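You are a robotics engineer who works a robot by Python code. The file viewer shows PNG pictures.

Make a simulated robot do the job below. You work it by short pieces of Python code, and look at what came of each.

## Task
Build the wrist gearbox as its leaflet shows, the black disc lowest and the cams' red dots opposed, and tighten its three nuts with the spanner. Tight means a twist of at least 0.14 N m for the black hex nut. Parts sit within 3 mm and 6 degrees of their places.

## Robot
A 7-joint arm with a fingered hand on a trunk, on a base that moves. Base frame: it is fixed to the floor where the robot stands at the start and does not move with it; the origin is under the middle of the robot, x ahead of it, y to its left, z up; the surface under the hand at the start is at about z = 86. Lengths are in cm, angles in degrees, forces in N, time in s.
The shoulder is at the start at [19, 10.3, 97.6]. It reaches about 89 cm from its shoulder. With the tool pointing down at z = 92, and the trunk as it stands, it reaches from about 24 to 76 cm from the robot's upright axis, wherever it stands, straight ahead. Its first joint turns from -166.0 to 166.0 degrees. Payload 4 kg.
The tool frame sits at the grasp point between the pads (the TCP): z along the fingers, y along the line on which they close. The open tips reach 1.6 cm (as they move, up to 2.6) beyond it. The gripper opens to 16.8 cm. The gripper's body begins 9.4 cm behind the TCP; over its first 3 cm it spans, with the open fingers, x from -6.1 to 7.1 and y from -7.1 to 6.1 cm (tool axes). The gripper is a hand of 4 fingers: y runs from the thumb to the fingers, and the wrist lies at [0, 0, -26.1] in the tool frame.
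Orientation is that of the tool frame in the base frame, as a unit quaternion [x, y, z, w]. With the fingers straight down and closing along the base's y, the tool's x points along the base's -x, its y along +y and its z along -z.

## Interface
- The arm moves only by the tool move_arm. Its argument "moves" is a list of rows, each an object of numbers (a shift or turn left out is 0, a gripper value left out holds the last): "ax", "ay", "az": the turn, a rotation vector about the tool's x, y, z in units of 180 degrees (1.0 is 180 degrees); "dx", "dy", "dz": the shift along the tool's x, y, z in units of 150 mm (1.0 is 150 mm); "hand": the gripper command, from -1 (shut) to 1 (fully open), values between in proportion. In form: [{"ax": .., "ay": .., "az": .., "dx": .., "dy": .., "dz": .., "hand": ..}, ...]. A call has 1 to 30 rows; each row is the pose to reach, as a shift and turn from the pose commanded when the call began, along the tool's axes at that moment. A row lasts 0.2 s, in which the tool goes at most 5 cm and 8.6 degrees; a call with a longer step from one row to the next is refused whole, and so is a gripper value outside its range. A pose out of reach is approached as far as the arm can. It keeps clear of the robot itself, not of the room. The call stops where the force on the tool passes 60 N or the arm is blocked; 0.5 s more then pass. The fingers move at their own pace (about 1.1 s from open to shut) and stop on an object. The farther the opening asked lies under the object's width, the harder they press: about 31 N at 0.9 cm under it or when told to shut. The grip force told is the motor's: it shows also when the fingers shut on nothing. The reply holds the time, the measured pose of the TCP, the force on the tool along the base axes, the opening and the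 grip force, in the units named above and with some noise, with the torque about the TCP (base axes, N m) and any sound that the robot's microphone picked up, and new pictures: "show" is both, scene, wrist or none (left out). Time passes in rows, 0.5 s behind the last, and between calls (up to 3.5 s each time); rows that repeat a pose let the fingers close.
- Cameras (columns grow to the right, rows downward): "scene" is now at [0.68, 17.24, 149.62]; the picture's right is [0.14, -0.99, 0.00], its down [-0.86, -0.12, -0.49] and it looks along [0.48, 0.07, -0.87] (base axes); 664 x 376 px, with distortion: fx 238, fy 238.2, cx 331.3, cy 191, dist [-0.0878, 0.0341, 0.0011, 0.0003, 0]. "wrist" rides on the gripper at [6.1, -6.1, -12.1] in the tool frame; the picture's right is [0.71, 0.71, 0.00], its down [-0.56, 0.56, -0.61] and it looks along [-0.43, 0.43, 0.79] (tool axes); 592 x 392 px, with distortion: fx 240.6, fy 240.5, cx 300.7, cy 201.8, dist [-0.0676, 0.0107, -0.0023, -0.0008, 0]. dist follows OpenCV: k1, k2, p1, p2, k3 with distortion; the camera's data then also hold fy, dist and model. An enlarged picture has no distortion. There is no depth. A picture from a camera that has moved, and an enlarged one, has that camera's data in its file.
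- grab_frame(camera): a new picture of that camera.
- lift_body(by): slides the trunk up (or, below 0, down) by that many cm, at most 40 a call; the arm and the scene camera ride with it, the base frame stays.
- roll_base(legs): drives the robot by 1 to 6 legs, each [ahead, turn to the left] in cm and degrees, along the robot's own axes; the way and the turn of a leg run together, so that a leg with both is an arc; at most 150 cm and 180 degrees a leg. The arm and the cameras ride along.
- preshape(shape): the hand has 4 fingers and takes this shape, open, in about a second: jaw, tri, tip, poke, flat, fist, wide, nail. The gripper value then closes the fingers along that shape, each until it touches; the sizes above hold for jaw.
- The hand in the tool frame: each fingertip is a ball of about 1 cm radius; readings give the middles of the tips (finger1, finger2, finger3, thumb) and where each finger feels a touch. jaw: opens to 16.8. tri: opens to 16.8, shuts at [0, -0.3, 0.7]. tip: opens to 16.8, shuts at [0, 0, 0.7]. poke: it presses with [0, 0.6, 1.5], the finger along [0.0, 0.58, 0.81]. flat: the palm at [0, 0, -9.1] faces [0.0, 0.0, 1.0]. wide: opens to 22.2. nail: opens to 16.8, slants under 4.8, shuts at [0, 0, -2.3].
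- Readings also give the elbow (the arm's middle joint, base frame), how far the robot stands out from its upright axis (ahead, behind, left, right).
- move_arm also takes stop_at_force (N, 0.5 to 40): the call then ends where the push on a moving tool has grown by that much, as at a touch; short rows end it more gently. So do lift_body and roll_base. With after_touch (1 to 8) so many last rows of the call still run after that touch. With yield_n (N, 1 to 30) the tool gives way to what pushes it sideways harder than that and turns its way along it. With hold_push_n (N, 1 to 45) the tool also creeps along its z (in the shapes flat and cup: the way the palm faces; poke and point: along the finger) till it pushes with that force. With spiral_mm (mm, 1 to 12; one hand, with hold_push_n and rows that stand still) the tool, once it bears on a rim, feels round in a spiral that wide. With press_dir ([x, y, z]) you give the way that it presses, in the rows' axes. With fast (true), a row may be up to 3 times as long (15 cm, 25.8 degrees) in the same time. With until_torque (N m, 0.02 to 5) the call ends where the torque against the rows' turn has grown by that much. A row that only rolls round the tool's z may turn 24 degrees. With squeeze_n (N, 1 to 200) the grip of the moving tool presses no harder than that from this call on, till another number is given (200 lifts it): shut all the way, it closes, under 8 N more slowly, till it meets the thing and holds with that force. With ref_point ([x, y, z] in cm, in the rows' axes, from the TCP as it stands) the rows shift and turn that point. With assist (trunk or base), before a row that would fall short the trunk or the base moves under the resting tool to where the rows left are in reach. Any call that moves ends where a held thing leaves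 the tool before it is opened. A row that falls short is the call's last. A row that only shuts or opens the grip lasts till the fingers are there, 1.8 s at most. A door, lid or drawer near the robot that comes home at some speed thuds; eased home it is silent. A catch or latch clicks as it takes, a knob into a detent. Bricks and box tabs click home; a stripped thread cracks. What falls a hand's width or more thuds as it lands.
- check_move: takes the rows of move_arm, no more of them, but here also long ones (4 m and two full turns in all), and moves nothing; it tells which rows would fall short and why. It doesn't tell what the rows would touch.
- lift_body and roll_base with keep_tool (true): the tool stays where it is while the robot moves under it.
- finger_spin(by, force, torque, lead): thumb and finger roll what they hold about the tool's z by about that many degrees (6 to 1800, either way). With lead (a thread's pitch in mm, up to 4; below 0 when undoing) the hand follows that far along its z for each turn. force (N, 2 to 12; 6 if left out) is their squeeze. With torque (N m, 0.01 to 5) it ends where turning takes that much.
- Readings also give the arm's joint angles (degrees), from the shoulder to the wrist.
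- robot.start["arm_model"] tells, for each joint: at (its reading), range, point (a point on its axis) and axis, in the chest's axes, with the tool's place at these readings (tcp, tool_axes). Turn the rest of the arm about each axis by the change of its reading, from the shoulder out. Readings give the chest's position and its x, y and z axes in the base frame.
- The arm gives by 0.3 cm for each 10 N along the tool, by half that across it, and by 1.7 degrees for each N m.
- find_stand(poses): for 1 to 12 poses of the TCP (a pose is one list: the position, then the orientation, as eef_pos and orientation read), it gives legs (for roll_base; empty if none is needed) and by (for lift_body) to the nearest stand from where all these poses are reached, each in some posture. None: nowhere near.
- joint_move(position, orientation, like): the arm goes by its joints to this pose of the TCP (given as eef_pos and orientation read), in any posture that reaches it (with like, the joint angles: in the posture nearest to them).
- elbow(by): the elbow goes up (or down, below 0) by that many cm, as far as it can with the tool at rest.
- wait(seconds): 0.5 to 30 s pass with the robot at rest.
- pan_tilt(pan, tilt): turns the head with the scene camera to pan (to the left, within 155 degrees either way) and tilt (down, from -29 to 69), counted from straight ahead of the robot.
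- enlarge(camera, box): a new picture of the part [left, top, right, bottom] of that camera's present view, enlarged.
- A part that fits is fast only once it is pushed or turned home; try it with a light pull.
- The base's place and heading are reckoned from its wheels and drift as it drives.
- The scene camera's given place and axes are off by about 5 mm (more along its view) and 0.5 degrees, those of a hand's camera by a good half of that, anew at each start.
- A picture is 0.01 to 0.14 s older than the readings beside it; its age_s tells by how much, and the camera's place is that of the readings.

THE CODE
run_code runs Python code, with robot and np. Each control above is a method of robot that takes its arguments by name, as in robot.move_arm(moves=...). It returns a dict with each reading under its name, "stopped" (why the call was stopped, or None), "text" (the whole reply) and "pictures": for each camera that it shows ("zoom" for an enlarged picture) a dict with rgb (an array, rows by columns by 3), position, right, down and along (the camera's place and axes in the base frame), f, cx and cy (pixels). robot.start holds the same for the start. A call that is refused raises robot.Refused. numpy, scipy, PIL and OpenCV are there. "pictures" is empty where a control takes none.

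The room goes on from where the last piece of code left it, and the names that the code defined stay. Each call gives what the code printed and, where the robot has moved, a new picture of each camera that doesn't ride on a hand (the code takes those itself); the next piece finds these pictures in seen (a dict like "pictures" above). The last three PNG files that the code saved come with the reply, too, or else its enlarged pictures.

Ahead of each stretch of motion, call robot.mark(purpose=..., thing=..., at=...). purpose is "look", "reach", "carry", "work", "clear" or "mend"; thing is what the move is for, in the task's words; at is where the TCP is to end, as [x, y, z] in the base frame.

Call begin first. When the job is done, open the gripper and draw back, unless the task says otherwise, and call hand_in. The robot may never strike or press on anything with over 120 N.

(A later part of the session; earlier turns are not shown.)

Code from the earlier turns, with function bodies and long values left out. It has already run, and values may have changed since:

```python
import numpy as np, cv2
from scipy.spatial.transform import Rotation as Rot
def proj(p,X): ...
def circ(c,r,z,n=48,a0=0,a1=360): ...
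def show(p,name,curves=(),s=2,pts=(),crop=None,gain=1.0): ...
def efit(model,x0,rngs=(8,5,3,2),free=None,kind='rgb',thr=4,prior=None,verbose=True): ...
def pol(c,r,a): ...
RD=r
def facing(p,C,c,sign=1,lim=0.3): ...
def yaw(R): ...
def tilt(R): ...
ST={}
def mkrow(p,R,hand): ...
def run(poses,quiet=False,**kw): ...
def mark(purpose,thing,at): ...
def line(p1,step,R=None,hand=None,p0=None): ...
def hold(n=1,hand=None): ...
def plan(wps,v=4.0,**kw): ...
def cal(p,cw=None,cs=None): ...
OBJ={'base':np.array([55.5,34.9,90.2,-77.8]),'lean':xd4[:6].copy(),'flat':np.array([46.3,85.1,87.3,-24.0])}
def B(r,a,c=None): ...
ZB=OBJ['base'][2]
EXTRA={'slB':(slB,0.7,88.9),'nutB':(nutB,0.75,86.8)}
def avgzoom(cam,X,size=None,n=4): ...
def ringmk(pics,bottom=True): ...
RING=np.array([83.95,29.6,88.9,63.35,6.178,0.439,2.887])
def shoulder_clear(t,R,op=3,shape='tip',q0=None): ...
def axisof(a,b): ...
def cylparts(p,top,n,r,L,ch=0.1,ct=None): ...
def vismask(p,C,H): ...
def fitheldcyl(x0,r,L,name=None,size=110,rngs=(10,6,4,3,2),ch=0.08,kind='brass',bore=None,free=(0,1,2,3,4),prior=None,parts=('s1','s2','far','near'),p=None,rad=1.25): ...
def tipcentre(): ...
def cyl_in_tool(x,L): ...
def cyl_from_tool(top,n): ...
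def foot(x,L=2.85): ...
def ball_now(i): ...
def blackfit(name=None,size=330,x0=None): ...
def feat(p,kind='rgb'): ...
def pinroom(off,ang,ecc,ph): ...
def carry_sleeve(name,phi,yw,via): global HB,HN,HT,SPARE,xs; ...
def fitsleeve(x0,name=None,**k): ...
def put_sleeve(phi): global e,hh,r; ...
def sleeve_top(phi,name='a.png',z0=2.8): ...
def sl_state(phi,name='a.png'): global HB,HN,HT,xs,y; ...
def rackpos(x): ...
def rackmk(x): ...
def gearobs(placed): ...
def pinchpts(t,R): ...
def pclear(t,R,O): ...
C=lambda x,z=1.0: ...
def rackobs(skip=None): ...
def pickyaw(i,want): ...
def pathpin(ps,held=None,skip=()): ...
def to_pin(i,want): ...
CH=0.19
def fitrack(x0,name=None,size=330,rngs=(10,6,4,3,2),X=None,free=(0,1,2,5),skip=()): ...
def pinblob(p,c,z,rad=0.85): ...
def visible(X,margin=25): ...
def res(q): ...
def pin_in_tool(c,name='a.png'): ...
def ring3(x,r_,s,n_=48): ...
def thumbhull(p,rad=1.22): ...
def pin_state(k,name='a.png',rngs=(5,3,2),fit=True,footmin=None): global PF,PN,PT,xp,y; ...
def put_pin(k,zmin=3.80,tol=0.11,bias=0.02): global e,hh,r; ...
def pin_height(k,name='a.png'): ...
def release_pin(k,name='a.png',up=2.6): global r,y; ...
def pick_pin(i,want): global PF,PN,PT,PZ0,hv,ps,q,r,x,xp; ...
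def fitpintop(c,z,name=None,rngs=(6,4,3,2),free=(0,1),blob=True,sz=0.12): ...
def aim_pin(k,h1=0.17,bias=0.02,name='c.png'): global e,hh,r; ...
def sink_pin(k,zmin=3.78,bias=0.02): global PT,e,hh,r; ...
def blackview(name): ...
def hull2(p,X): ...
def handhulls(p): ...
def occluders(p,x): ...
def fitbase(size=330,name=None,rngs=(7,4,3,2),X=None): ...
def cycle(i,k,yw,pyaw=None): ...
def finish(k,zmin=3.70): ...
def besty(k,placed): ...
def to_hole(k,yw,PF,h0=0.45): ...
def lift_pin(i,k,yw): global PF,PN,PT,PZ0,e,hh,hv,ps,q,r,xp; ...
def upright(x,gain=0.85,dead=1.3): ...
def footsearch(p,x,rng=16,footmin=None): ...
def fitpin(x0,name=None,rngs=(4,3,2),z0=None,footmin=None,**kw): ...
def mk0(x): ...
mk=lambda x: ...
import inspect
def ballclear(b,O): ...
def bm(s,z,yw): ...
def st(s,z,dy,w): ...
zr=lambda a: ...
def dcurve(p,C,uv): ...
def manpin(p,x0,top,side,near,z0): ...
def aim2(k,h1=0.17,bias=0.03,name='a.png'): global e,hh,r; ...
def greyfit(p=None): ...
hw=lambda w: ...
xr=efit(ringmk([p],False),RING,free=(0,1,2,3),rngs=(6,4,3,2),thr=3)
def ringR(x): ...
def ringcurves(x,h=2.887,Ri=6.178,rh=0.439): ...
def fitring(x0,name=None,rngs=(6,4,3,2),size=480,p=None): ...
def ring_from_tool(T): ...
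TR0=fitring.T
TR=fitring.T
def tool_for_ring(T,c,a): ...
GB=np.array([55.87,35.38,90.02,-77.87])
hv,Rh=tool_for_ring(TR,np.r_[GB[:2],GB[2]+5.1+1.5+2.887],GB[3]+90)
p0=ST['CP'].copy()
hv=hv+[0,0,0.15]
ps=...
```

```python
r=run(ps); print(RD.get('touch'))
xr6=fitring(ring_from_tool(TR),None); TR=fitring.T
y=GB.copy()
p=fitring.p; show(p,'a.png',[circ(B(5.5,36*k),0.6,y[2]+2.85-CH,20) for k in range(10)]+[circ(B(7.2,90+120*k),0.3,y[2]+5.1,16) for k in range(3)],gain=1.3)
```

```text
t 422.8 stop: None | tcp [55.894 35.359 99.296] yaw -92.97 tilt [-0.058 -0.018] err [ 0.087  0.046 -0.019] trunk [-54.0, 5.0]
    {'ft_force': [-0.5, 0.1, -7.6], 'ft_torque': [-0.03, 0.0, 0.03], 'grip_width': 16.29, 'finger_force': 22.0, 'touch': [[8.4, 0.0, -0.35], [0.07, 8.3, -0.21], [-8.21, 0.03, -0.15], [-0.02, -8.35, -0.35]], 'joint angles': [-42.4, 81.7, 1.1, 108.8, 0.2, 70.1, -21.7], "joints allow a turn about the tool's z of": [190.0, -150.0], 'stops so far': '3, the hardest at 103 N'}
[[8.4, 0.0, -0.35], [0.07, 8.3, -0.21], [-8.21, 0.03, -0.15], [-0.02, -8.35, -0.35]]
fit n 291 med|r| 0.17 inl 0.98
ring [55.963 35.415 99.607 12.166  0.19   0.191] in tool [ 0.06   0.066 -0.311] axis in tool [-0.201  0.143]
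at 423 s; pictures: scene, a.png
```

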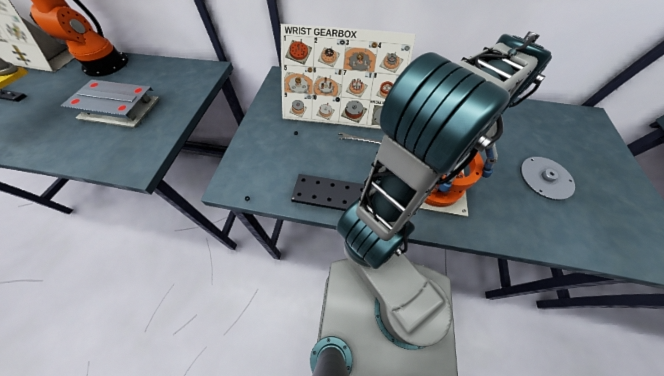

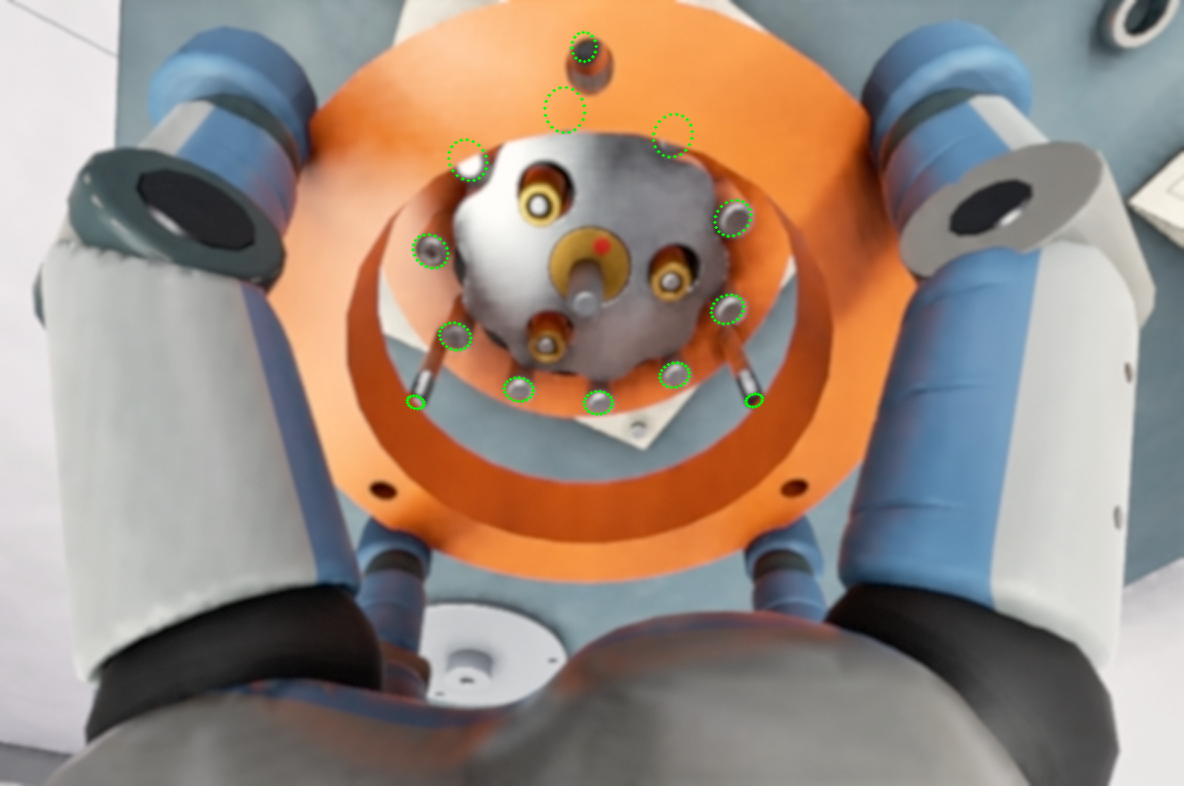

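```python
def studc(b,k): return pol(b[:2],7.2,b[3]+90+120*k)
def gearthru(xr6,name=None,rngs=(6,4,3,2),x0=None,size=230):
    p=avgzoom('wrist',np.r_[B(0,0),y[2]+2.8]+np.r_[pol((0,0),1.5,yaw(ST['M'][1])+45),0],size,n=3); x=(y if x0 is None else x0).copy()
    Cs=ringcurves(xr6,Ri=6.1); inside=[proj(p,C).astype(np.float32) for C in Cs[1:3]]
    def cv(x):
        o=[(p,circ(pol(x[:2],5.5,x[3]+36*k),0.6,x[2]+2.85-CH,28),True) for k in range(10)]+[(p,circ(x[:2],8.3,x[2],240),True),(p,circ(x[:2],0.6,x[2]+4.45-0.15,28),True)]
        for k in range(3):
            cp=cylparts(p,np.r_[studc(x,k),x[2]+5.1],np.array([0,0,1.]),0.4,5.1,0.25); o+=[(p,cp['s1'],False),(p,cp['s2'],False)]
        return o
    ms=[np.array([all(cv2.pointPolygonTest(I,(float(a),float(b)),True)>2 for I in inside) for a,b in proj(p,m[1])]) for m in cv(x)]
    cyl=lambda c_,r_,z0,z1:hull2(p,np.vstack([circ(c_,r_,z0,20),circ(c_,r_,z1,20)]))
    H=[cyl(studc(x,k),0.55,x[2],x[2]+5.1) for k in range(3)]+[cyl(pol(x[:2],5.5,x[3]+36*k),0.72,x[2],x[2]+2.85) for k in range(10)]; ms[10]&=vismask(p,cv(x)[10][1],[h_ for h_ in H if h_ is not None])
    mk=lambda x:[m+(k,) for m,k in zip(cv(x),ms)]
    x=efit(mk,x,rngs=rngs,thr=2); gearthru.p=p
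    if name: show(p,name,[m[1][m[3]] for m in mk(x)],gain=1.1)
    return x
def ringerr(xr6,b,h=2.887):
    Rq=ringR(xr6); E=[]
    for k in range(3):
        hb=xr6[:3]+Rq.apply(np.r_[pol((0,0),7.2,120*k),-h]); j=int(np.argmin([np.linalg.norm(studc(b,j)-hb[:2]) for j in range(3)])); E.append(np.r_[hb[:2]-studc(b,j),hb[2]-b[2]-5.1])
    E=np.array(E); print('hole bottoms - stud tops',E.round(3).tolist(),'ang %.2f'%((xr6[3]-b[3]-90+60)%120-60)); return E
y=gearthru(xr6,'a.png'); OBJ['base']=y.copy(); print(y); E=ringerr(xr6,y)
p=avgzoom('wrist',np.r_[studc(y,1),y[2]+7],98,n=3); Rq=ringR(xr6)
show(p,'b.png',[circ(studc(y,1),0.3,y[2]+5.1,16),xr6[:3]+Rq.apply(circ(pol((0,0),7.2,120),0.439,-2.887,24)),xr6[:3]+Rq.apply(circ(pol((0,0),7.2,120),0.439,0,24))],gain=1.5)
```

```text
fit n 393 med|r| 0.38 inl 0.74
[ 55.92   35.423  90.053 -77.97 ]
hole bottoms - stud tops [[0.03, 0.018, 1.549], [0.021, -0.01, 1.601], [0.05, -0.004, 1.552]] ang 0.14
at 423 s; pictures: a.png, b.png
```

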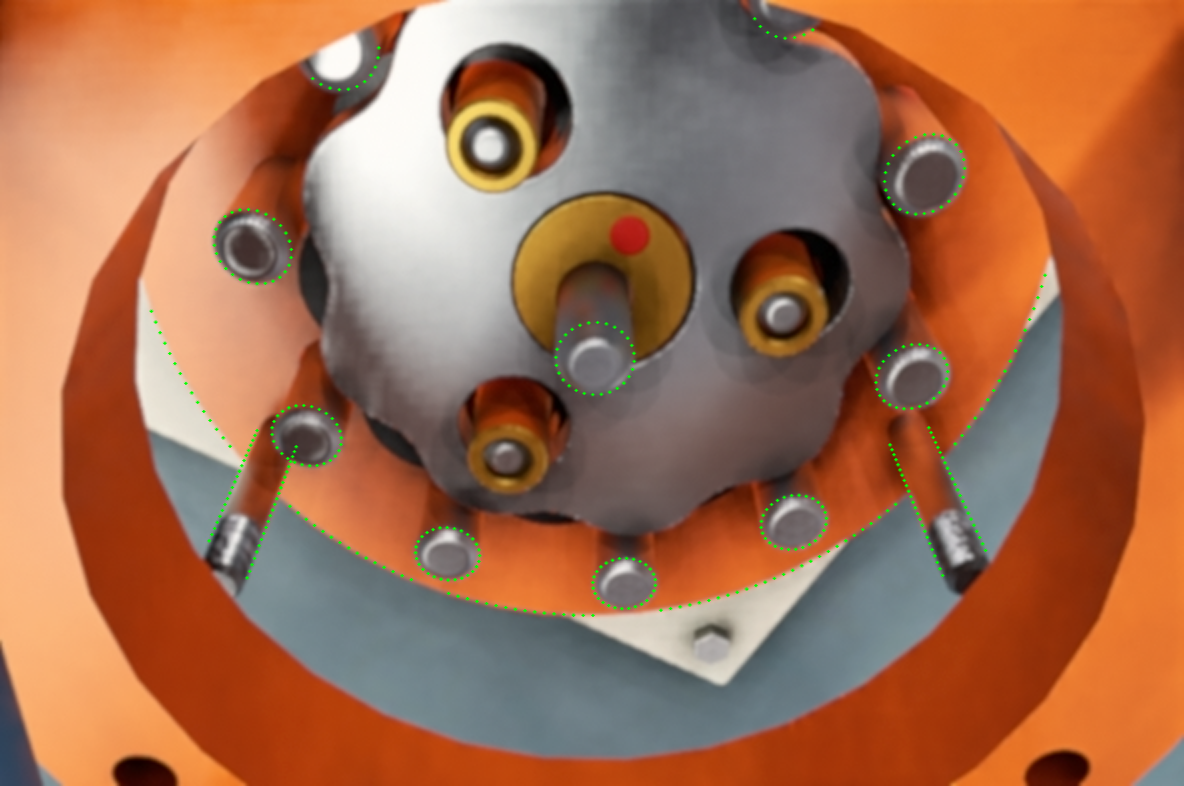

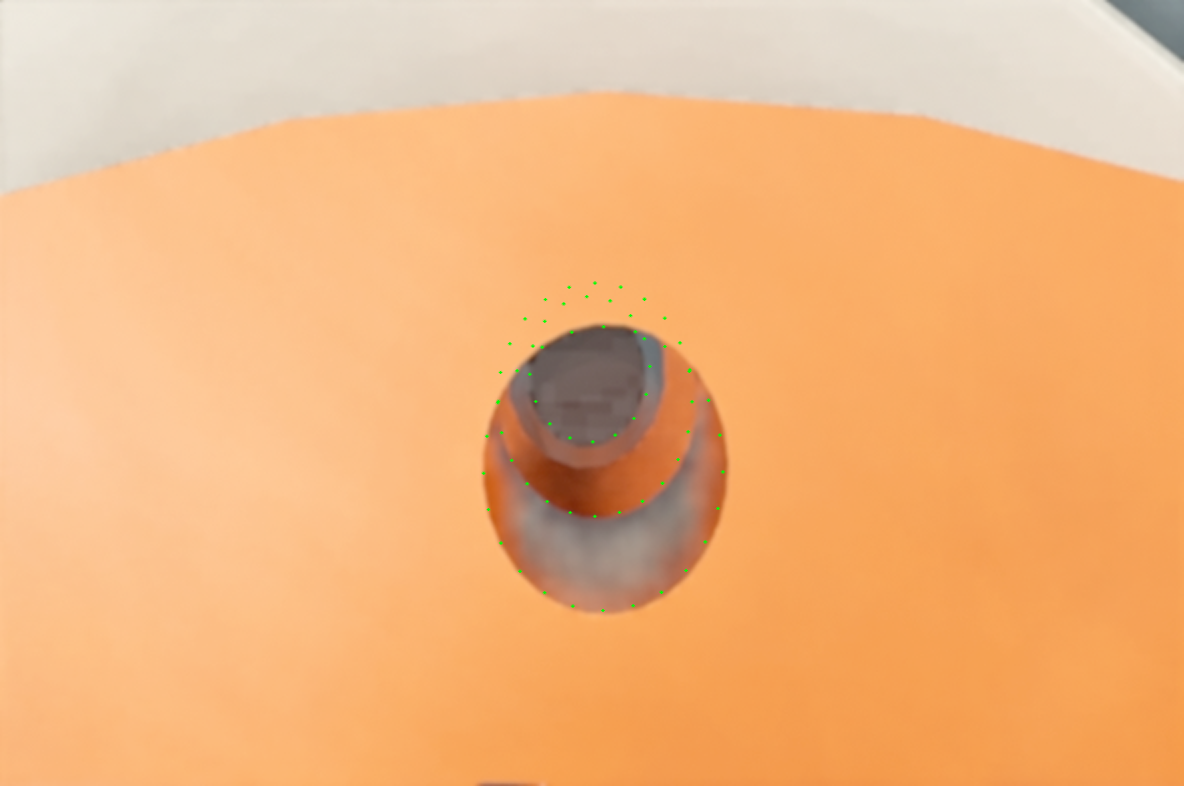

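```python
def ringstep(dz,E=None,gain=1.0,dang=0,stop=None,step=0.45,lev=False):
    global r
    p0=ST['CP'].copy(); d=np.r_[-(E[:,:2].mean(0))*gain if E is not None else [0,0],dz]; R1=zr(dang)*ST['CR']
    if lev: R1=Rot.from_rotvec(-np.radians([xr6[4],xr6[5],0]))*R1
    n=max(1,int(np.ceil(abs(dz)/step))); ps=[(p0+d*np.array([min(1,(i+1)/max(1,n-1))]*2+[(i+1)/n]),R1,None) for i in range(n)]
    r=run(ps,**({'stop_at_force':stop} if stop else {})); return r
def ringlook(name='a.png'):
    global xr6,TR,y,E
    xr6=fitring(ring_from_tool(TR),None,rngs=(4,3,2)); TR=fitring.T; y=gearthru(xr6,name,rngs=(5,3,2)); OBJ['base']=y.copy(); print(y); E=ringerr(xr6,y)
    p=avgzoom('wrist',np.r_[studc(y,1),xr6[2]-1.5],98,n=2); Rq=ringR(xr6)
    show(p,'b.png',[circ(studc(y,1),0.3,y[2]+5.1,16),xr6[:3]+Rq.apply(circ(pol((0,0),7.2,120),0.439,-2.887,24))],gain=1.5)
ringstep(-1.3,E,dang=-0.1,lev=True); ringlook()
```

```text
t 423.9 stop: None | tcp [55.876 35.222 98.079] yaw -92.95 tilt [-0.012 -0.441] err [ 0.103 -0.09   0.063] trunk [-54.0, 5.0]
    {'ft_force': [-0.5, 0.1, -7.3], 'ft_torque': [-0.01, 0.0, -0.01], 'grip_width': 16.29, 'finger_force': 22.7, 'touch': [[8.39, 0.04, -0.3], [-0.06, 8.33, -0.2], [-8.22, 0.03, -0.23], [0.04, -8.28, -0.33]], 'joint angles': [-42.9, 81.8, 1.8, 110.6, 1.2, 67.4, -22.2], "joints allow a turn about the tool's z of": [190.0, -150.0], 'stops so far': '3, the hardest at 103 N'}
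fit n 292 med|r| 0.18 inl 0.98
ring [55.946 35.277 98.387 12.171 -0.233  0.149] in tool [ 0.056  0.067 -0.309] axis in tool [-0.201  0.148]
fit n 359 med|r| 0.36 inl 0.72
[ 55.921  35.328  90.065 -77.9  ]
hole bottoms - stud tops [[0.016, -0.054, 0.31], [0.011, -0.069, 0.326], [0.026, -0.066, 0.369]] ang 0.07
at 424 s; pictures: scene, a.png, b.png
```

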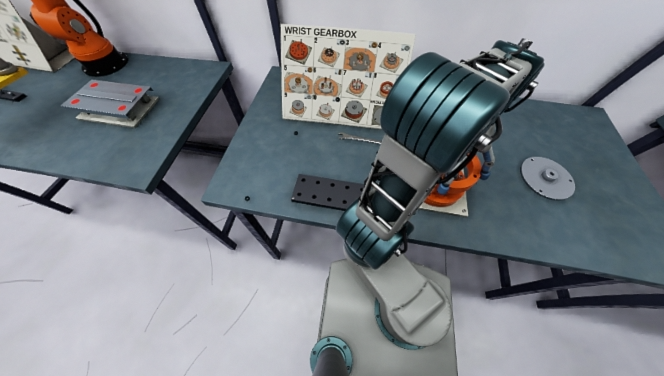

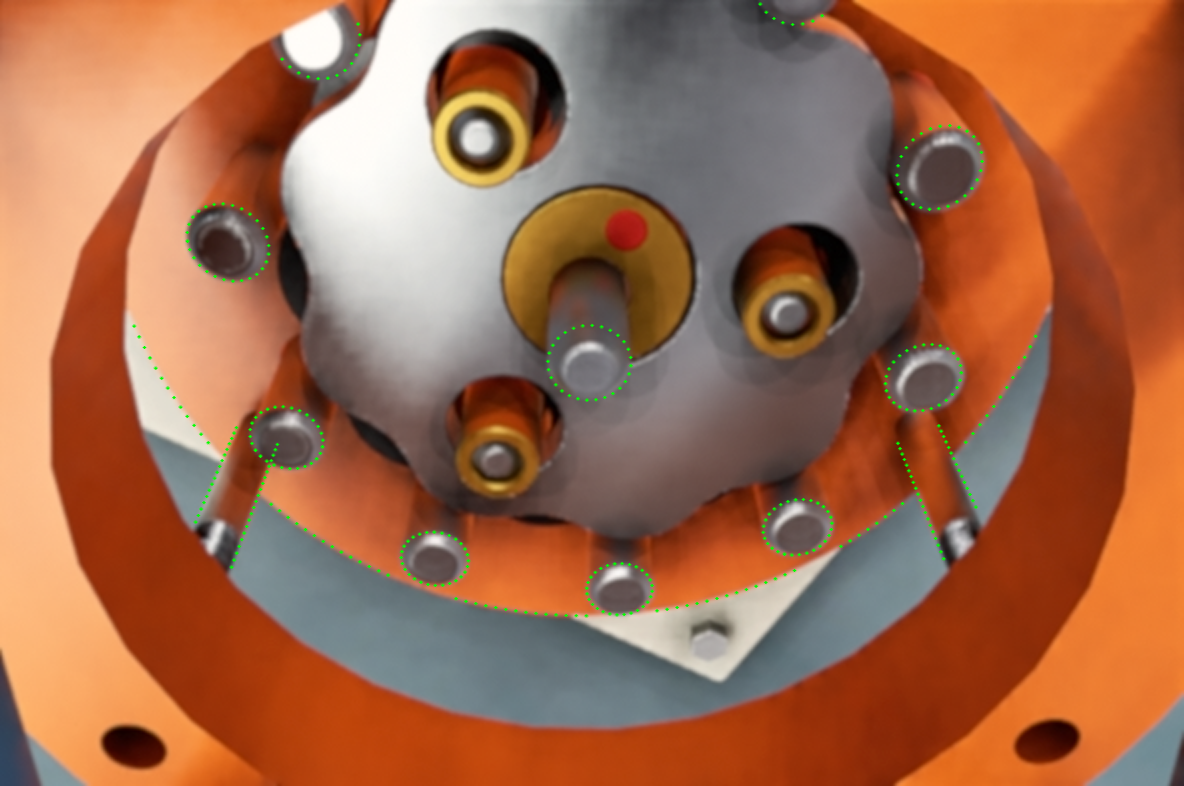

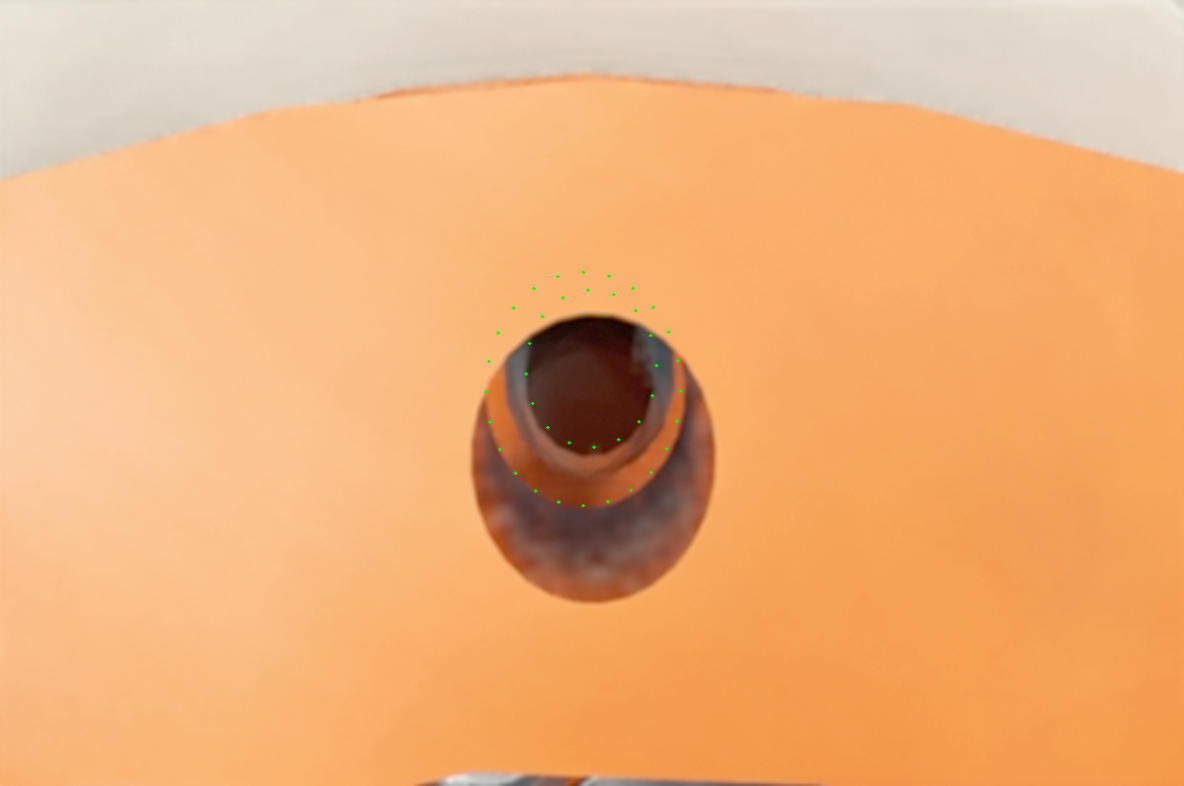

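```python
mark('carry','orange ring',np.r_[y[:2],y[2]+2.58])
ringstep(-2.0,E,gain=0.7,stop=8,step=0.3); ringlook()
```

```text
t 425.8 stop: None | tcp [55.634 35.215 96.195] yaw -92.94 tilt [-0.308 -0.143] err [-0.127 -0.141  0.18 ] trunk [-54.0, 5.0]
    {'ft_force': [0.9, -1.3, -2.0], 'ft_torque': [0.26, 0.22, 0.03], 'grip_width': 16.28, 'finger_force': 22.3, 'touch': [[8.42, 0.0, -0.22], [-0.06, 8.35, -0.25], [-8.16, -0.01, -0.25], [0.05, -8.29, -0.3]], 'joint angles': [-42.9, 82.2, 3.3, 112.8, 0.5, 64.1, -21.9], "joints allow a turn about the tool's z of": [190.0, -150.0], 'stops so far': '3, the hardest at 103 N'}
fit n 285 med|r| 0.17 inl 0.97
ring [55.705 35.267 96.51  12.188  0.136  0.489] in tool [ 0.054  0.066 -0.315] axis in tool [-0.27   0.195]
fit n 286 med|r| 0.51 inl 0.61
[ 55.731  35.309  90.079 -77.769]
hole bottoms - stud tops [[-0.05, -0.041, -1.612], [-0.046, -0.032, -1.502], [-0.056, -0.034, -1.554]] ang -0.04
at 426 s; pictures: scene, a.png, b.png
```

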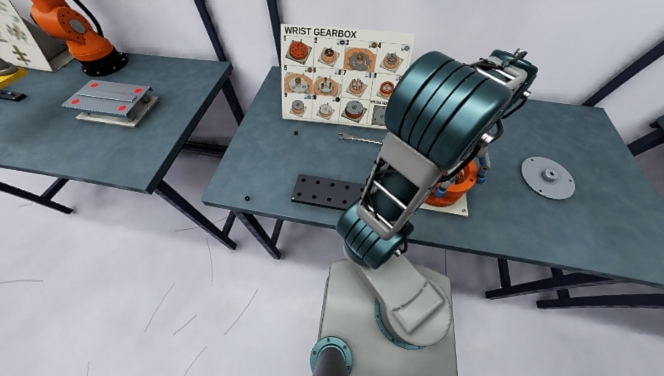

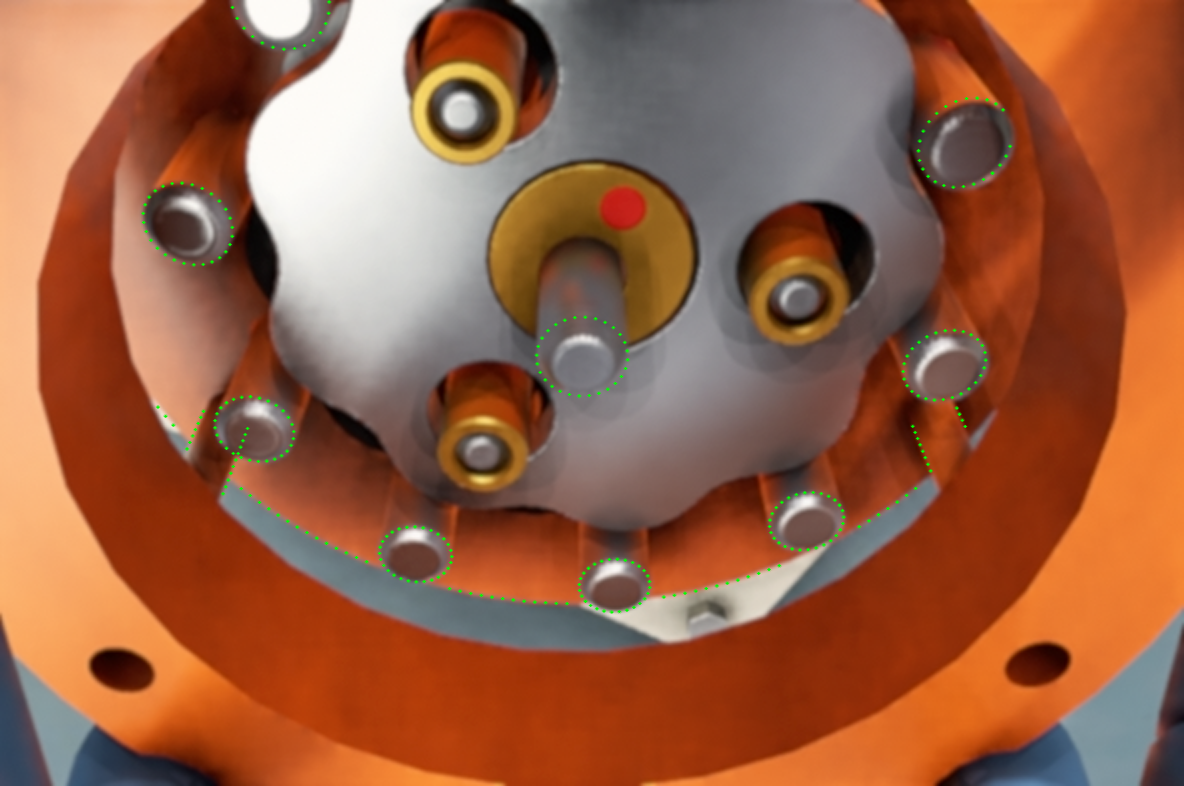

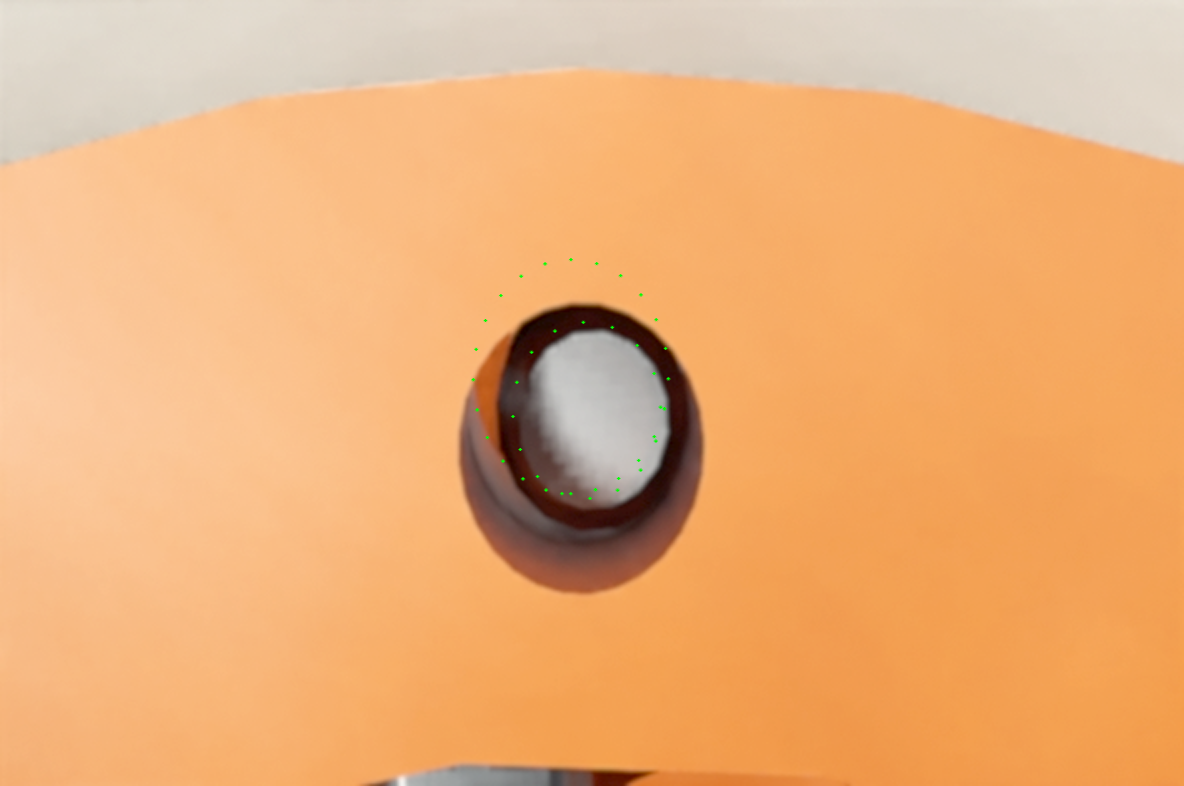

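```python
p0=ST['CP'].copy(); p1=p0+[0.075,0.06,0.05]
r=run([(p1,ST['CR'],None)]+line(p1+[0,0,-1.4],0.25,p0=p1),stop_at_force=8); ringlook()
```

```text
t 427.7 stop: None | tcp [55.895 35.25  94.735] yaw -92.97 tilt [ 0.237 -0.536] err [ 0.059 -0.166  0.069] trunk [-54.0, 5.0]
    {'ft_force': [-0.6, -0.5, -6.8], 'ft_torque': [-0.05, 0.02, -0.03], 'grip_width': 16.25, 'finger_force': 21.7, 'touch': [[8.42, -0.01, -0.26], [-0.02, 8.3, -0.2], [-8.22, 0.03, -0.16], [0.02, -8.26, -0.22]], 'joint angles': [-43.5, 82.5, 4.1, 114.7, 0.6, 60.7, -21.7], "joints allow a turn about the tool's z of": [190.0, -150.0], 'stops so far': '3, the hardest at 103 N'}
fit n 269 med|r| 0.18 inl 0.89
ring [55.955 35.299 95.013 12.087 -0.433 -0.199] in tool [ 0.049  0.059 -0.278] axis in tool [-0.101  0.043]
fit n 128 med|r| 0.98 inl 0.41
[ 55.684  35.365  90.352 -77.916]
hole bottoms - stud tops [[0.281, -0.087, -3.313], [0.281, -0.088, -3.383], [0.282, -0.088, -3.282]] ang 0.00
at 428 s; pictures: scene, a.png, b.png
```

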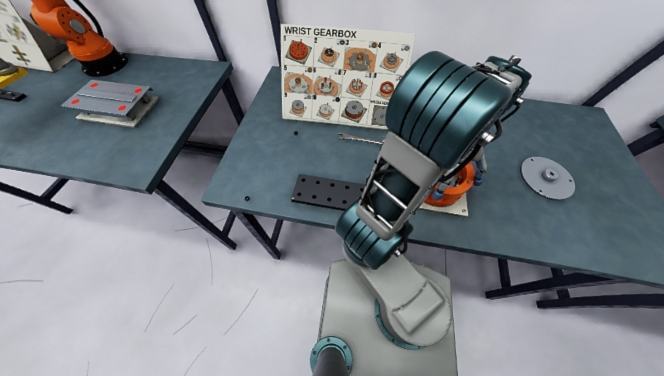

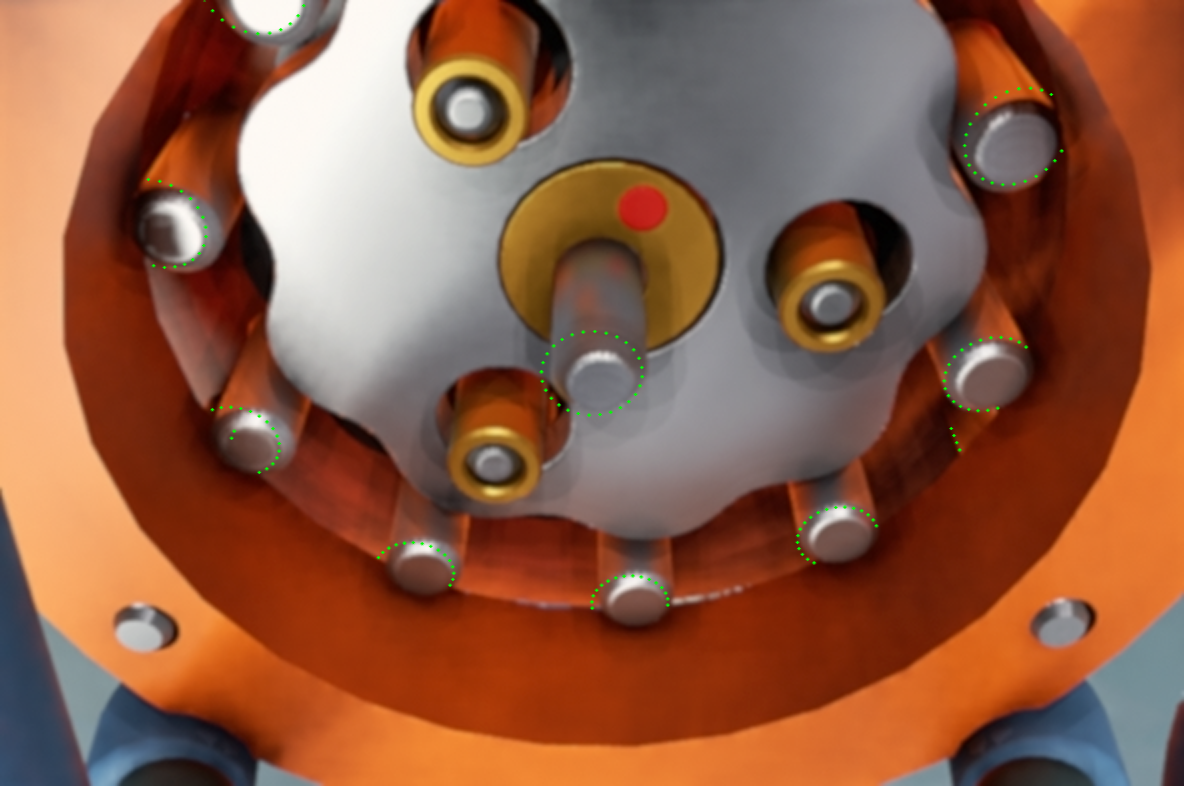

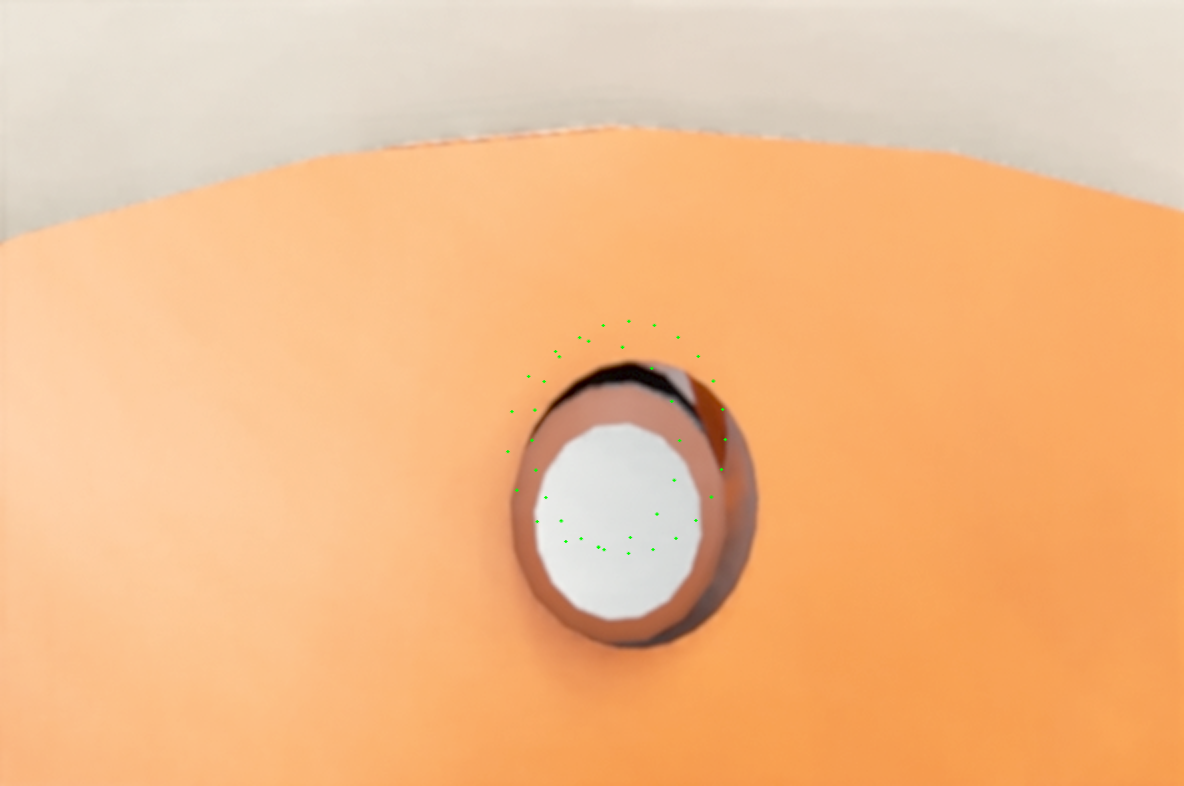

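```python
y=GB.copy(); OBJ['base']=y.copy()
p0=ST['CP'].copy(); p1=p0+[-0.02,-0.015,-1.6]
r=run(line(p1,0.4)+line(p1+[0,0,-0.9],0.15,p0=p1),stop_at_force=8); print(RD.get('touch'))
xr6=fitring(ring_from_tool(TR),'a.png',rngs=(4,3,2)); TR=fitring.T
```

```text
t 430.3 stop: stopped in row 11: the force on the tool changed by as much as was asked; the commanded pose now lies on the row's line, as far along as the tool got | tcp [56.117 34.719 93.273] yaw -93.70 tilt [ 1.382 -2.068] err [ 0.301 -0.682  1.107] trunk [-54.1, 4.9]
    {'ft_force': [3.4, -14.5, -5.0], 'ft_torque': [-3.62, -0.21, -1.82], 'grip_width': 15.95, 'finger_force': 22.0, 'touch': [[9.07, 0.09, 0.11], [-0.03, 7.81, 0.57], [-7.47, -0.03, 0.61], [-0.01, -8.63, 0.15]], 'joint angles': [-44.0, 82.4, 5.4, 116.7, 2.6, 55.9, -22.0], "joints allow a turn about the tool's z of": [190.0, -150.0], 'stops so far': '3, the hardest at 103 N', 'stopped in row 11': "the force on the tool changed by as much as was asked; the commanded pose now lies on the row's line, as far along as the tool got"}
   resync cmd [56.011 35.445 92.705] yaw -93.11 tilt [ 0.225 -0.356] meas-cmd [ 0.106 -0.726  0.568]
[[9.07, 0.09, 0.11], [-0.03, 7.81, 0.57], [-7.47, -0.03, 0.61], [-0.01, -8.63, 0.15]]
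fit n 137 med|r| 0.90 inl 0.43
ring [56.128 34.864 93.405 11.384 -4.938 -1.531] in tool [ 0.142  0.005 -0.137] axis in tool [ 2.853 -0.336]
at 430 s; pictures: scene, a.png
```

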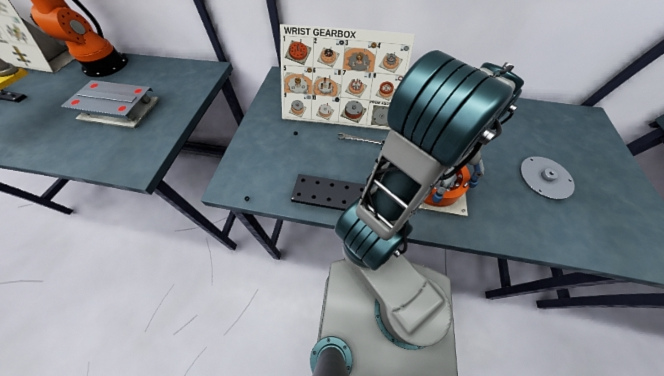

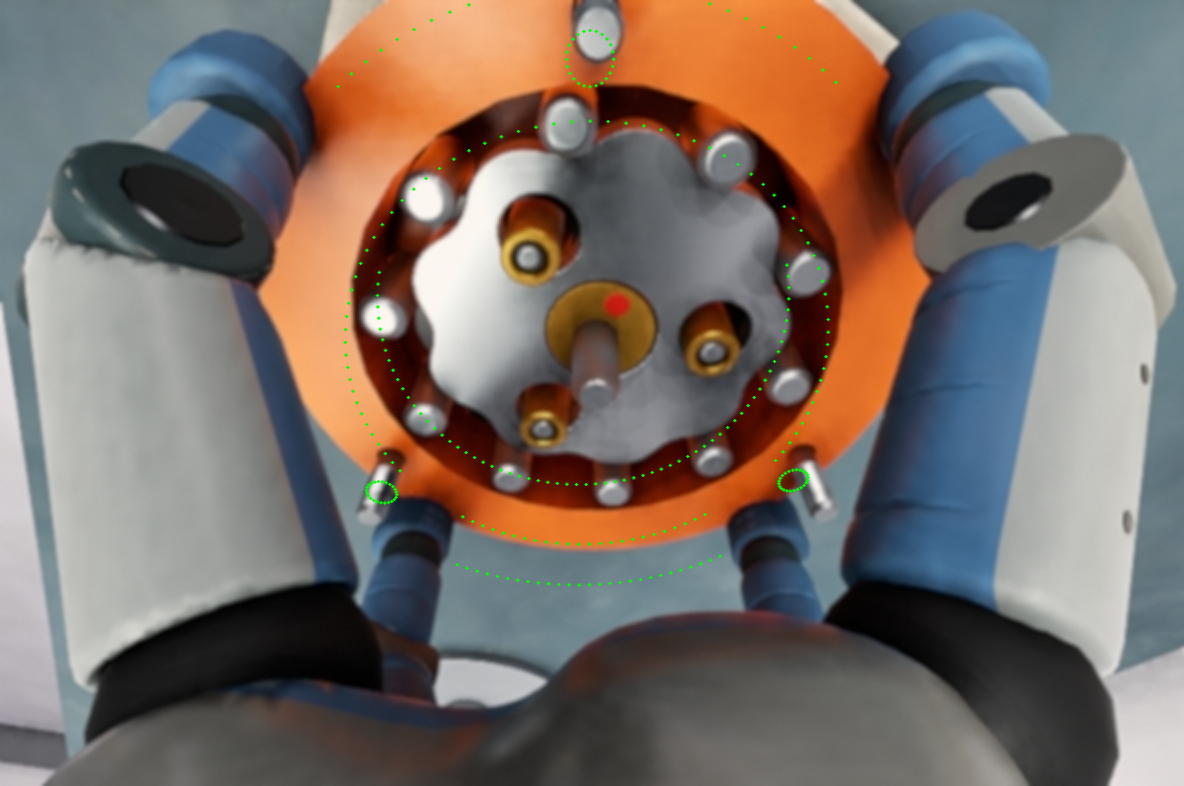

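```python
p0=ST['CP'].copy(); R=ST['CR']; mark('clear','orange ring',p0+[0,0,5])
r=run([(p0,R,hw(19)),(p0+[0,0,0.3],R,None),(p0+[0,0,1.8],R,None),(p0+[0,0,3.6],R,None),(p0+[0,0,5.2],R,None)],squeeze_n=200); print(RD.get('touch'),RD['fingertips'])
p=avgzoom('wrist',np.r_[B(0,0),y[2]+2.9],400,n=3)
xr=efit(ringmk([p],False),np.r_[y[:2],y[2]+2.89,y[3]+90,RING[4:]],free=(0,1,2),rngs=(8,6,4,3,2),thr=3); print(xr)
show(p,'a.png',[m[1] for m in ringmk([p],False)(xr)[:2]]+[circ(studc(np.r_[xr[:2],0,y[3]],k),0.28,xr[2]+2.21,16) for k in range(3)]+[circ(pol(xr[:2],5.5,y[3]+36*k),0.6,xr[2]-0.04-CH,20) for k in range(10)])
```

```text
t 433.5 stop: None | tcp [55.802 35.373 97.969] yaw -93.23 tilt [ 0.502 -0.253] err [-0.209 -0.072  0.064] trunk [-54.0, 5.0]
    {'ft_force': [-0.7, -0.8, -0.3], 'ft_torque': [-0.03, -0.01, 0.04], 'grip_width': 18.78, 'finger_force': 0.0, 'joint angles': [-41.7, 80.9, 0.8, 111.9, 0.0, 66.9, -21.1], "joints allow a turn about the tool's z of": [190.0, -150.0], 'stops so far': '3, the hardest at 103 N'}
None [[10.51, -0.02, 0.02], [0.03, 10.38, 0.02], [-10.38, -0.02, 0.04], [0.0, -10.43, -0.05]]
fit n 264 med|r| 0.13 inl 0.92
[55.798 35.401 92.879 12.13   6.178  0.439  2.887]
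at 433 s; pictures: scene, a.png
```

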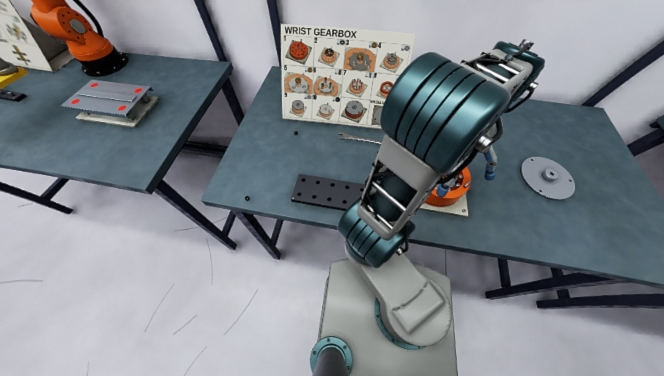

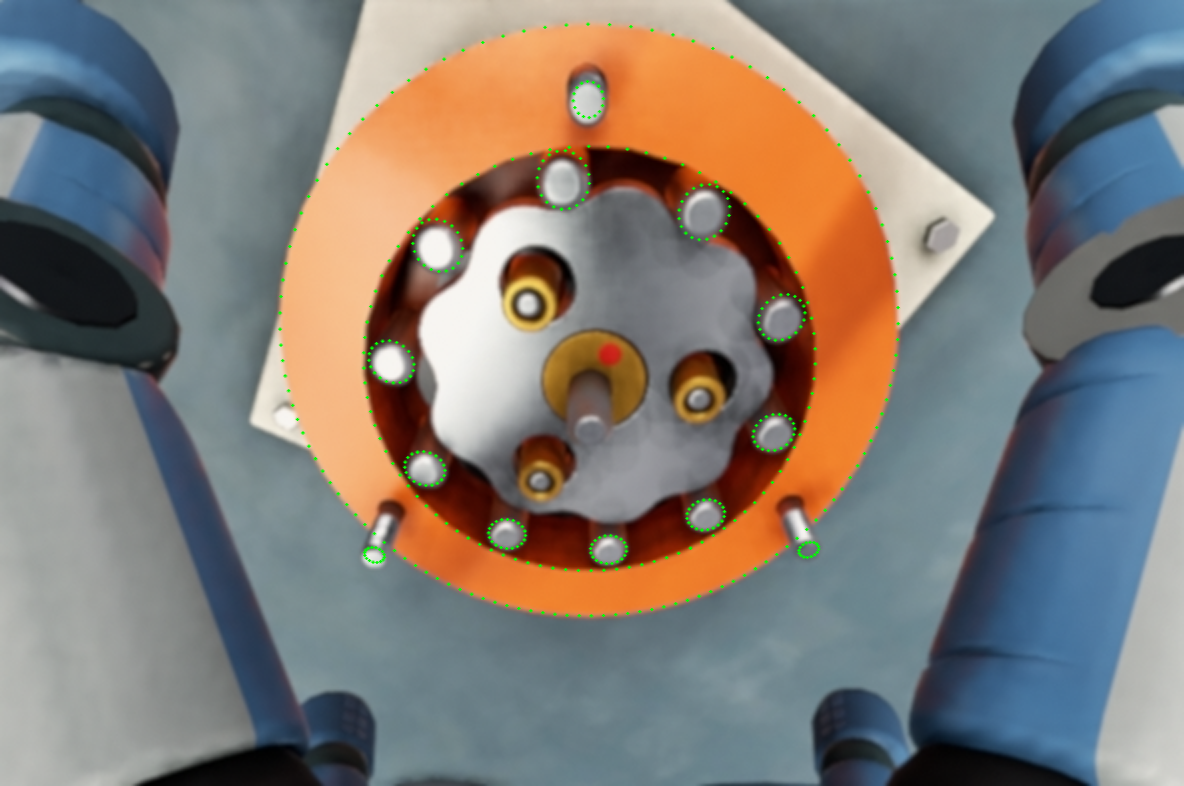

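```python
EXTRA.pop('ring',None); PRING=p
# joint fit of ring, studs and plate in this view
y=np.r_[xr[:2],xr[2]-2.887,GB[3]]
def platecurves(b,hs=9.7,dz=-2.85,off=(0,0),da=0):
    c=b[:2]+np.array(off); C=[np.r_[pol(c,hs*2**.5,b[3]+da+45+90*k),b[2]+dz] for k in range(5)]
    return [C[k]+(C[k+1]-C[k])*np.linspace(0.03,0.97,60)[:,None] for k in range(4)]
pf=avgzoom('wrist',np.r_[y[:2],y[2]],592,n=4); show(pf,'a.png',platecurves(y)+[circ(pol(y[:2],11.6,y[3]+45+90*k),0.5,y[2]-2.35,12) for k in range(4)])
pc=avgzoom('scene',np.array([74.3,0.9,86.6]),100,n=4); show(pc,'b.png'); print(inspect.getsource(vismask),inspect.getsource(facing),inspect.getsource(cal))
```

```text
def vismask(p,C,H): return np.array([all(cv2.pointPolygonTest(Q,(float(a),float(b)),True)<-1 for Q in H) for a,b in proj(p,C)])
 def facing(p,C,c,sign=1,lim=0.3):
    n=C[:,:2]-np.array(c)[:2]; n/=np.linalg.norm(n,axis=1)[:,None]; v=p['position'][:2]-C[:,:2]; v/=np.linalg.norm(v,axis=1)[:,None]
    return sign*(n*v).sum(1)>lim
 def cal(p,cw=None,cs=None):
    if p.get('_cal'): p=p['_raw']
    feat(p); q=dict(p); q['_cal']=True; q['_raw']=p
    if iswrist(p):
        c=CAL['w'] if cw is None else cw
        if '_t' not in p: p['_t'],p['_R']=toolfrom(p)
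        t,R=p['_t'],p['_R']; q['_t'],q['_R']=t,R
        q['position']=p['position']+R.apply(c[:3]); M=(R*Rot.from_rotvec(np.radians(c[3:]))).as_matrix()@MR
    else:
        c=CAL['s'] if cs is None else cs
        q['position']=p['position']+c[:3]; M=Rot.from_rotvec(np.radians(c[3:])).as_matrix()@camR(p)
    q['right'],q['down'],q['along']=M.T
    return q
at 433 s; pictures: a.png, b.png
```

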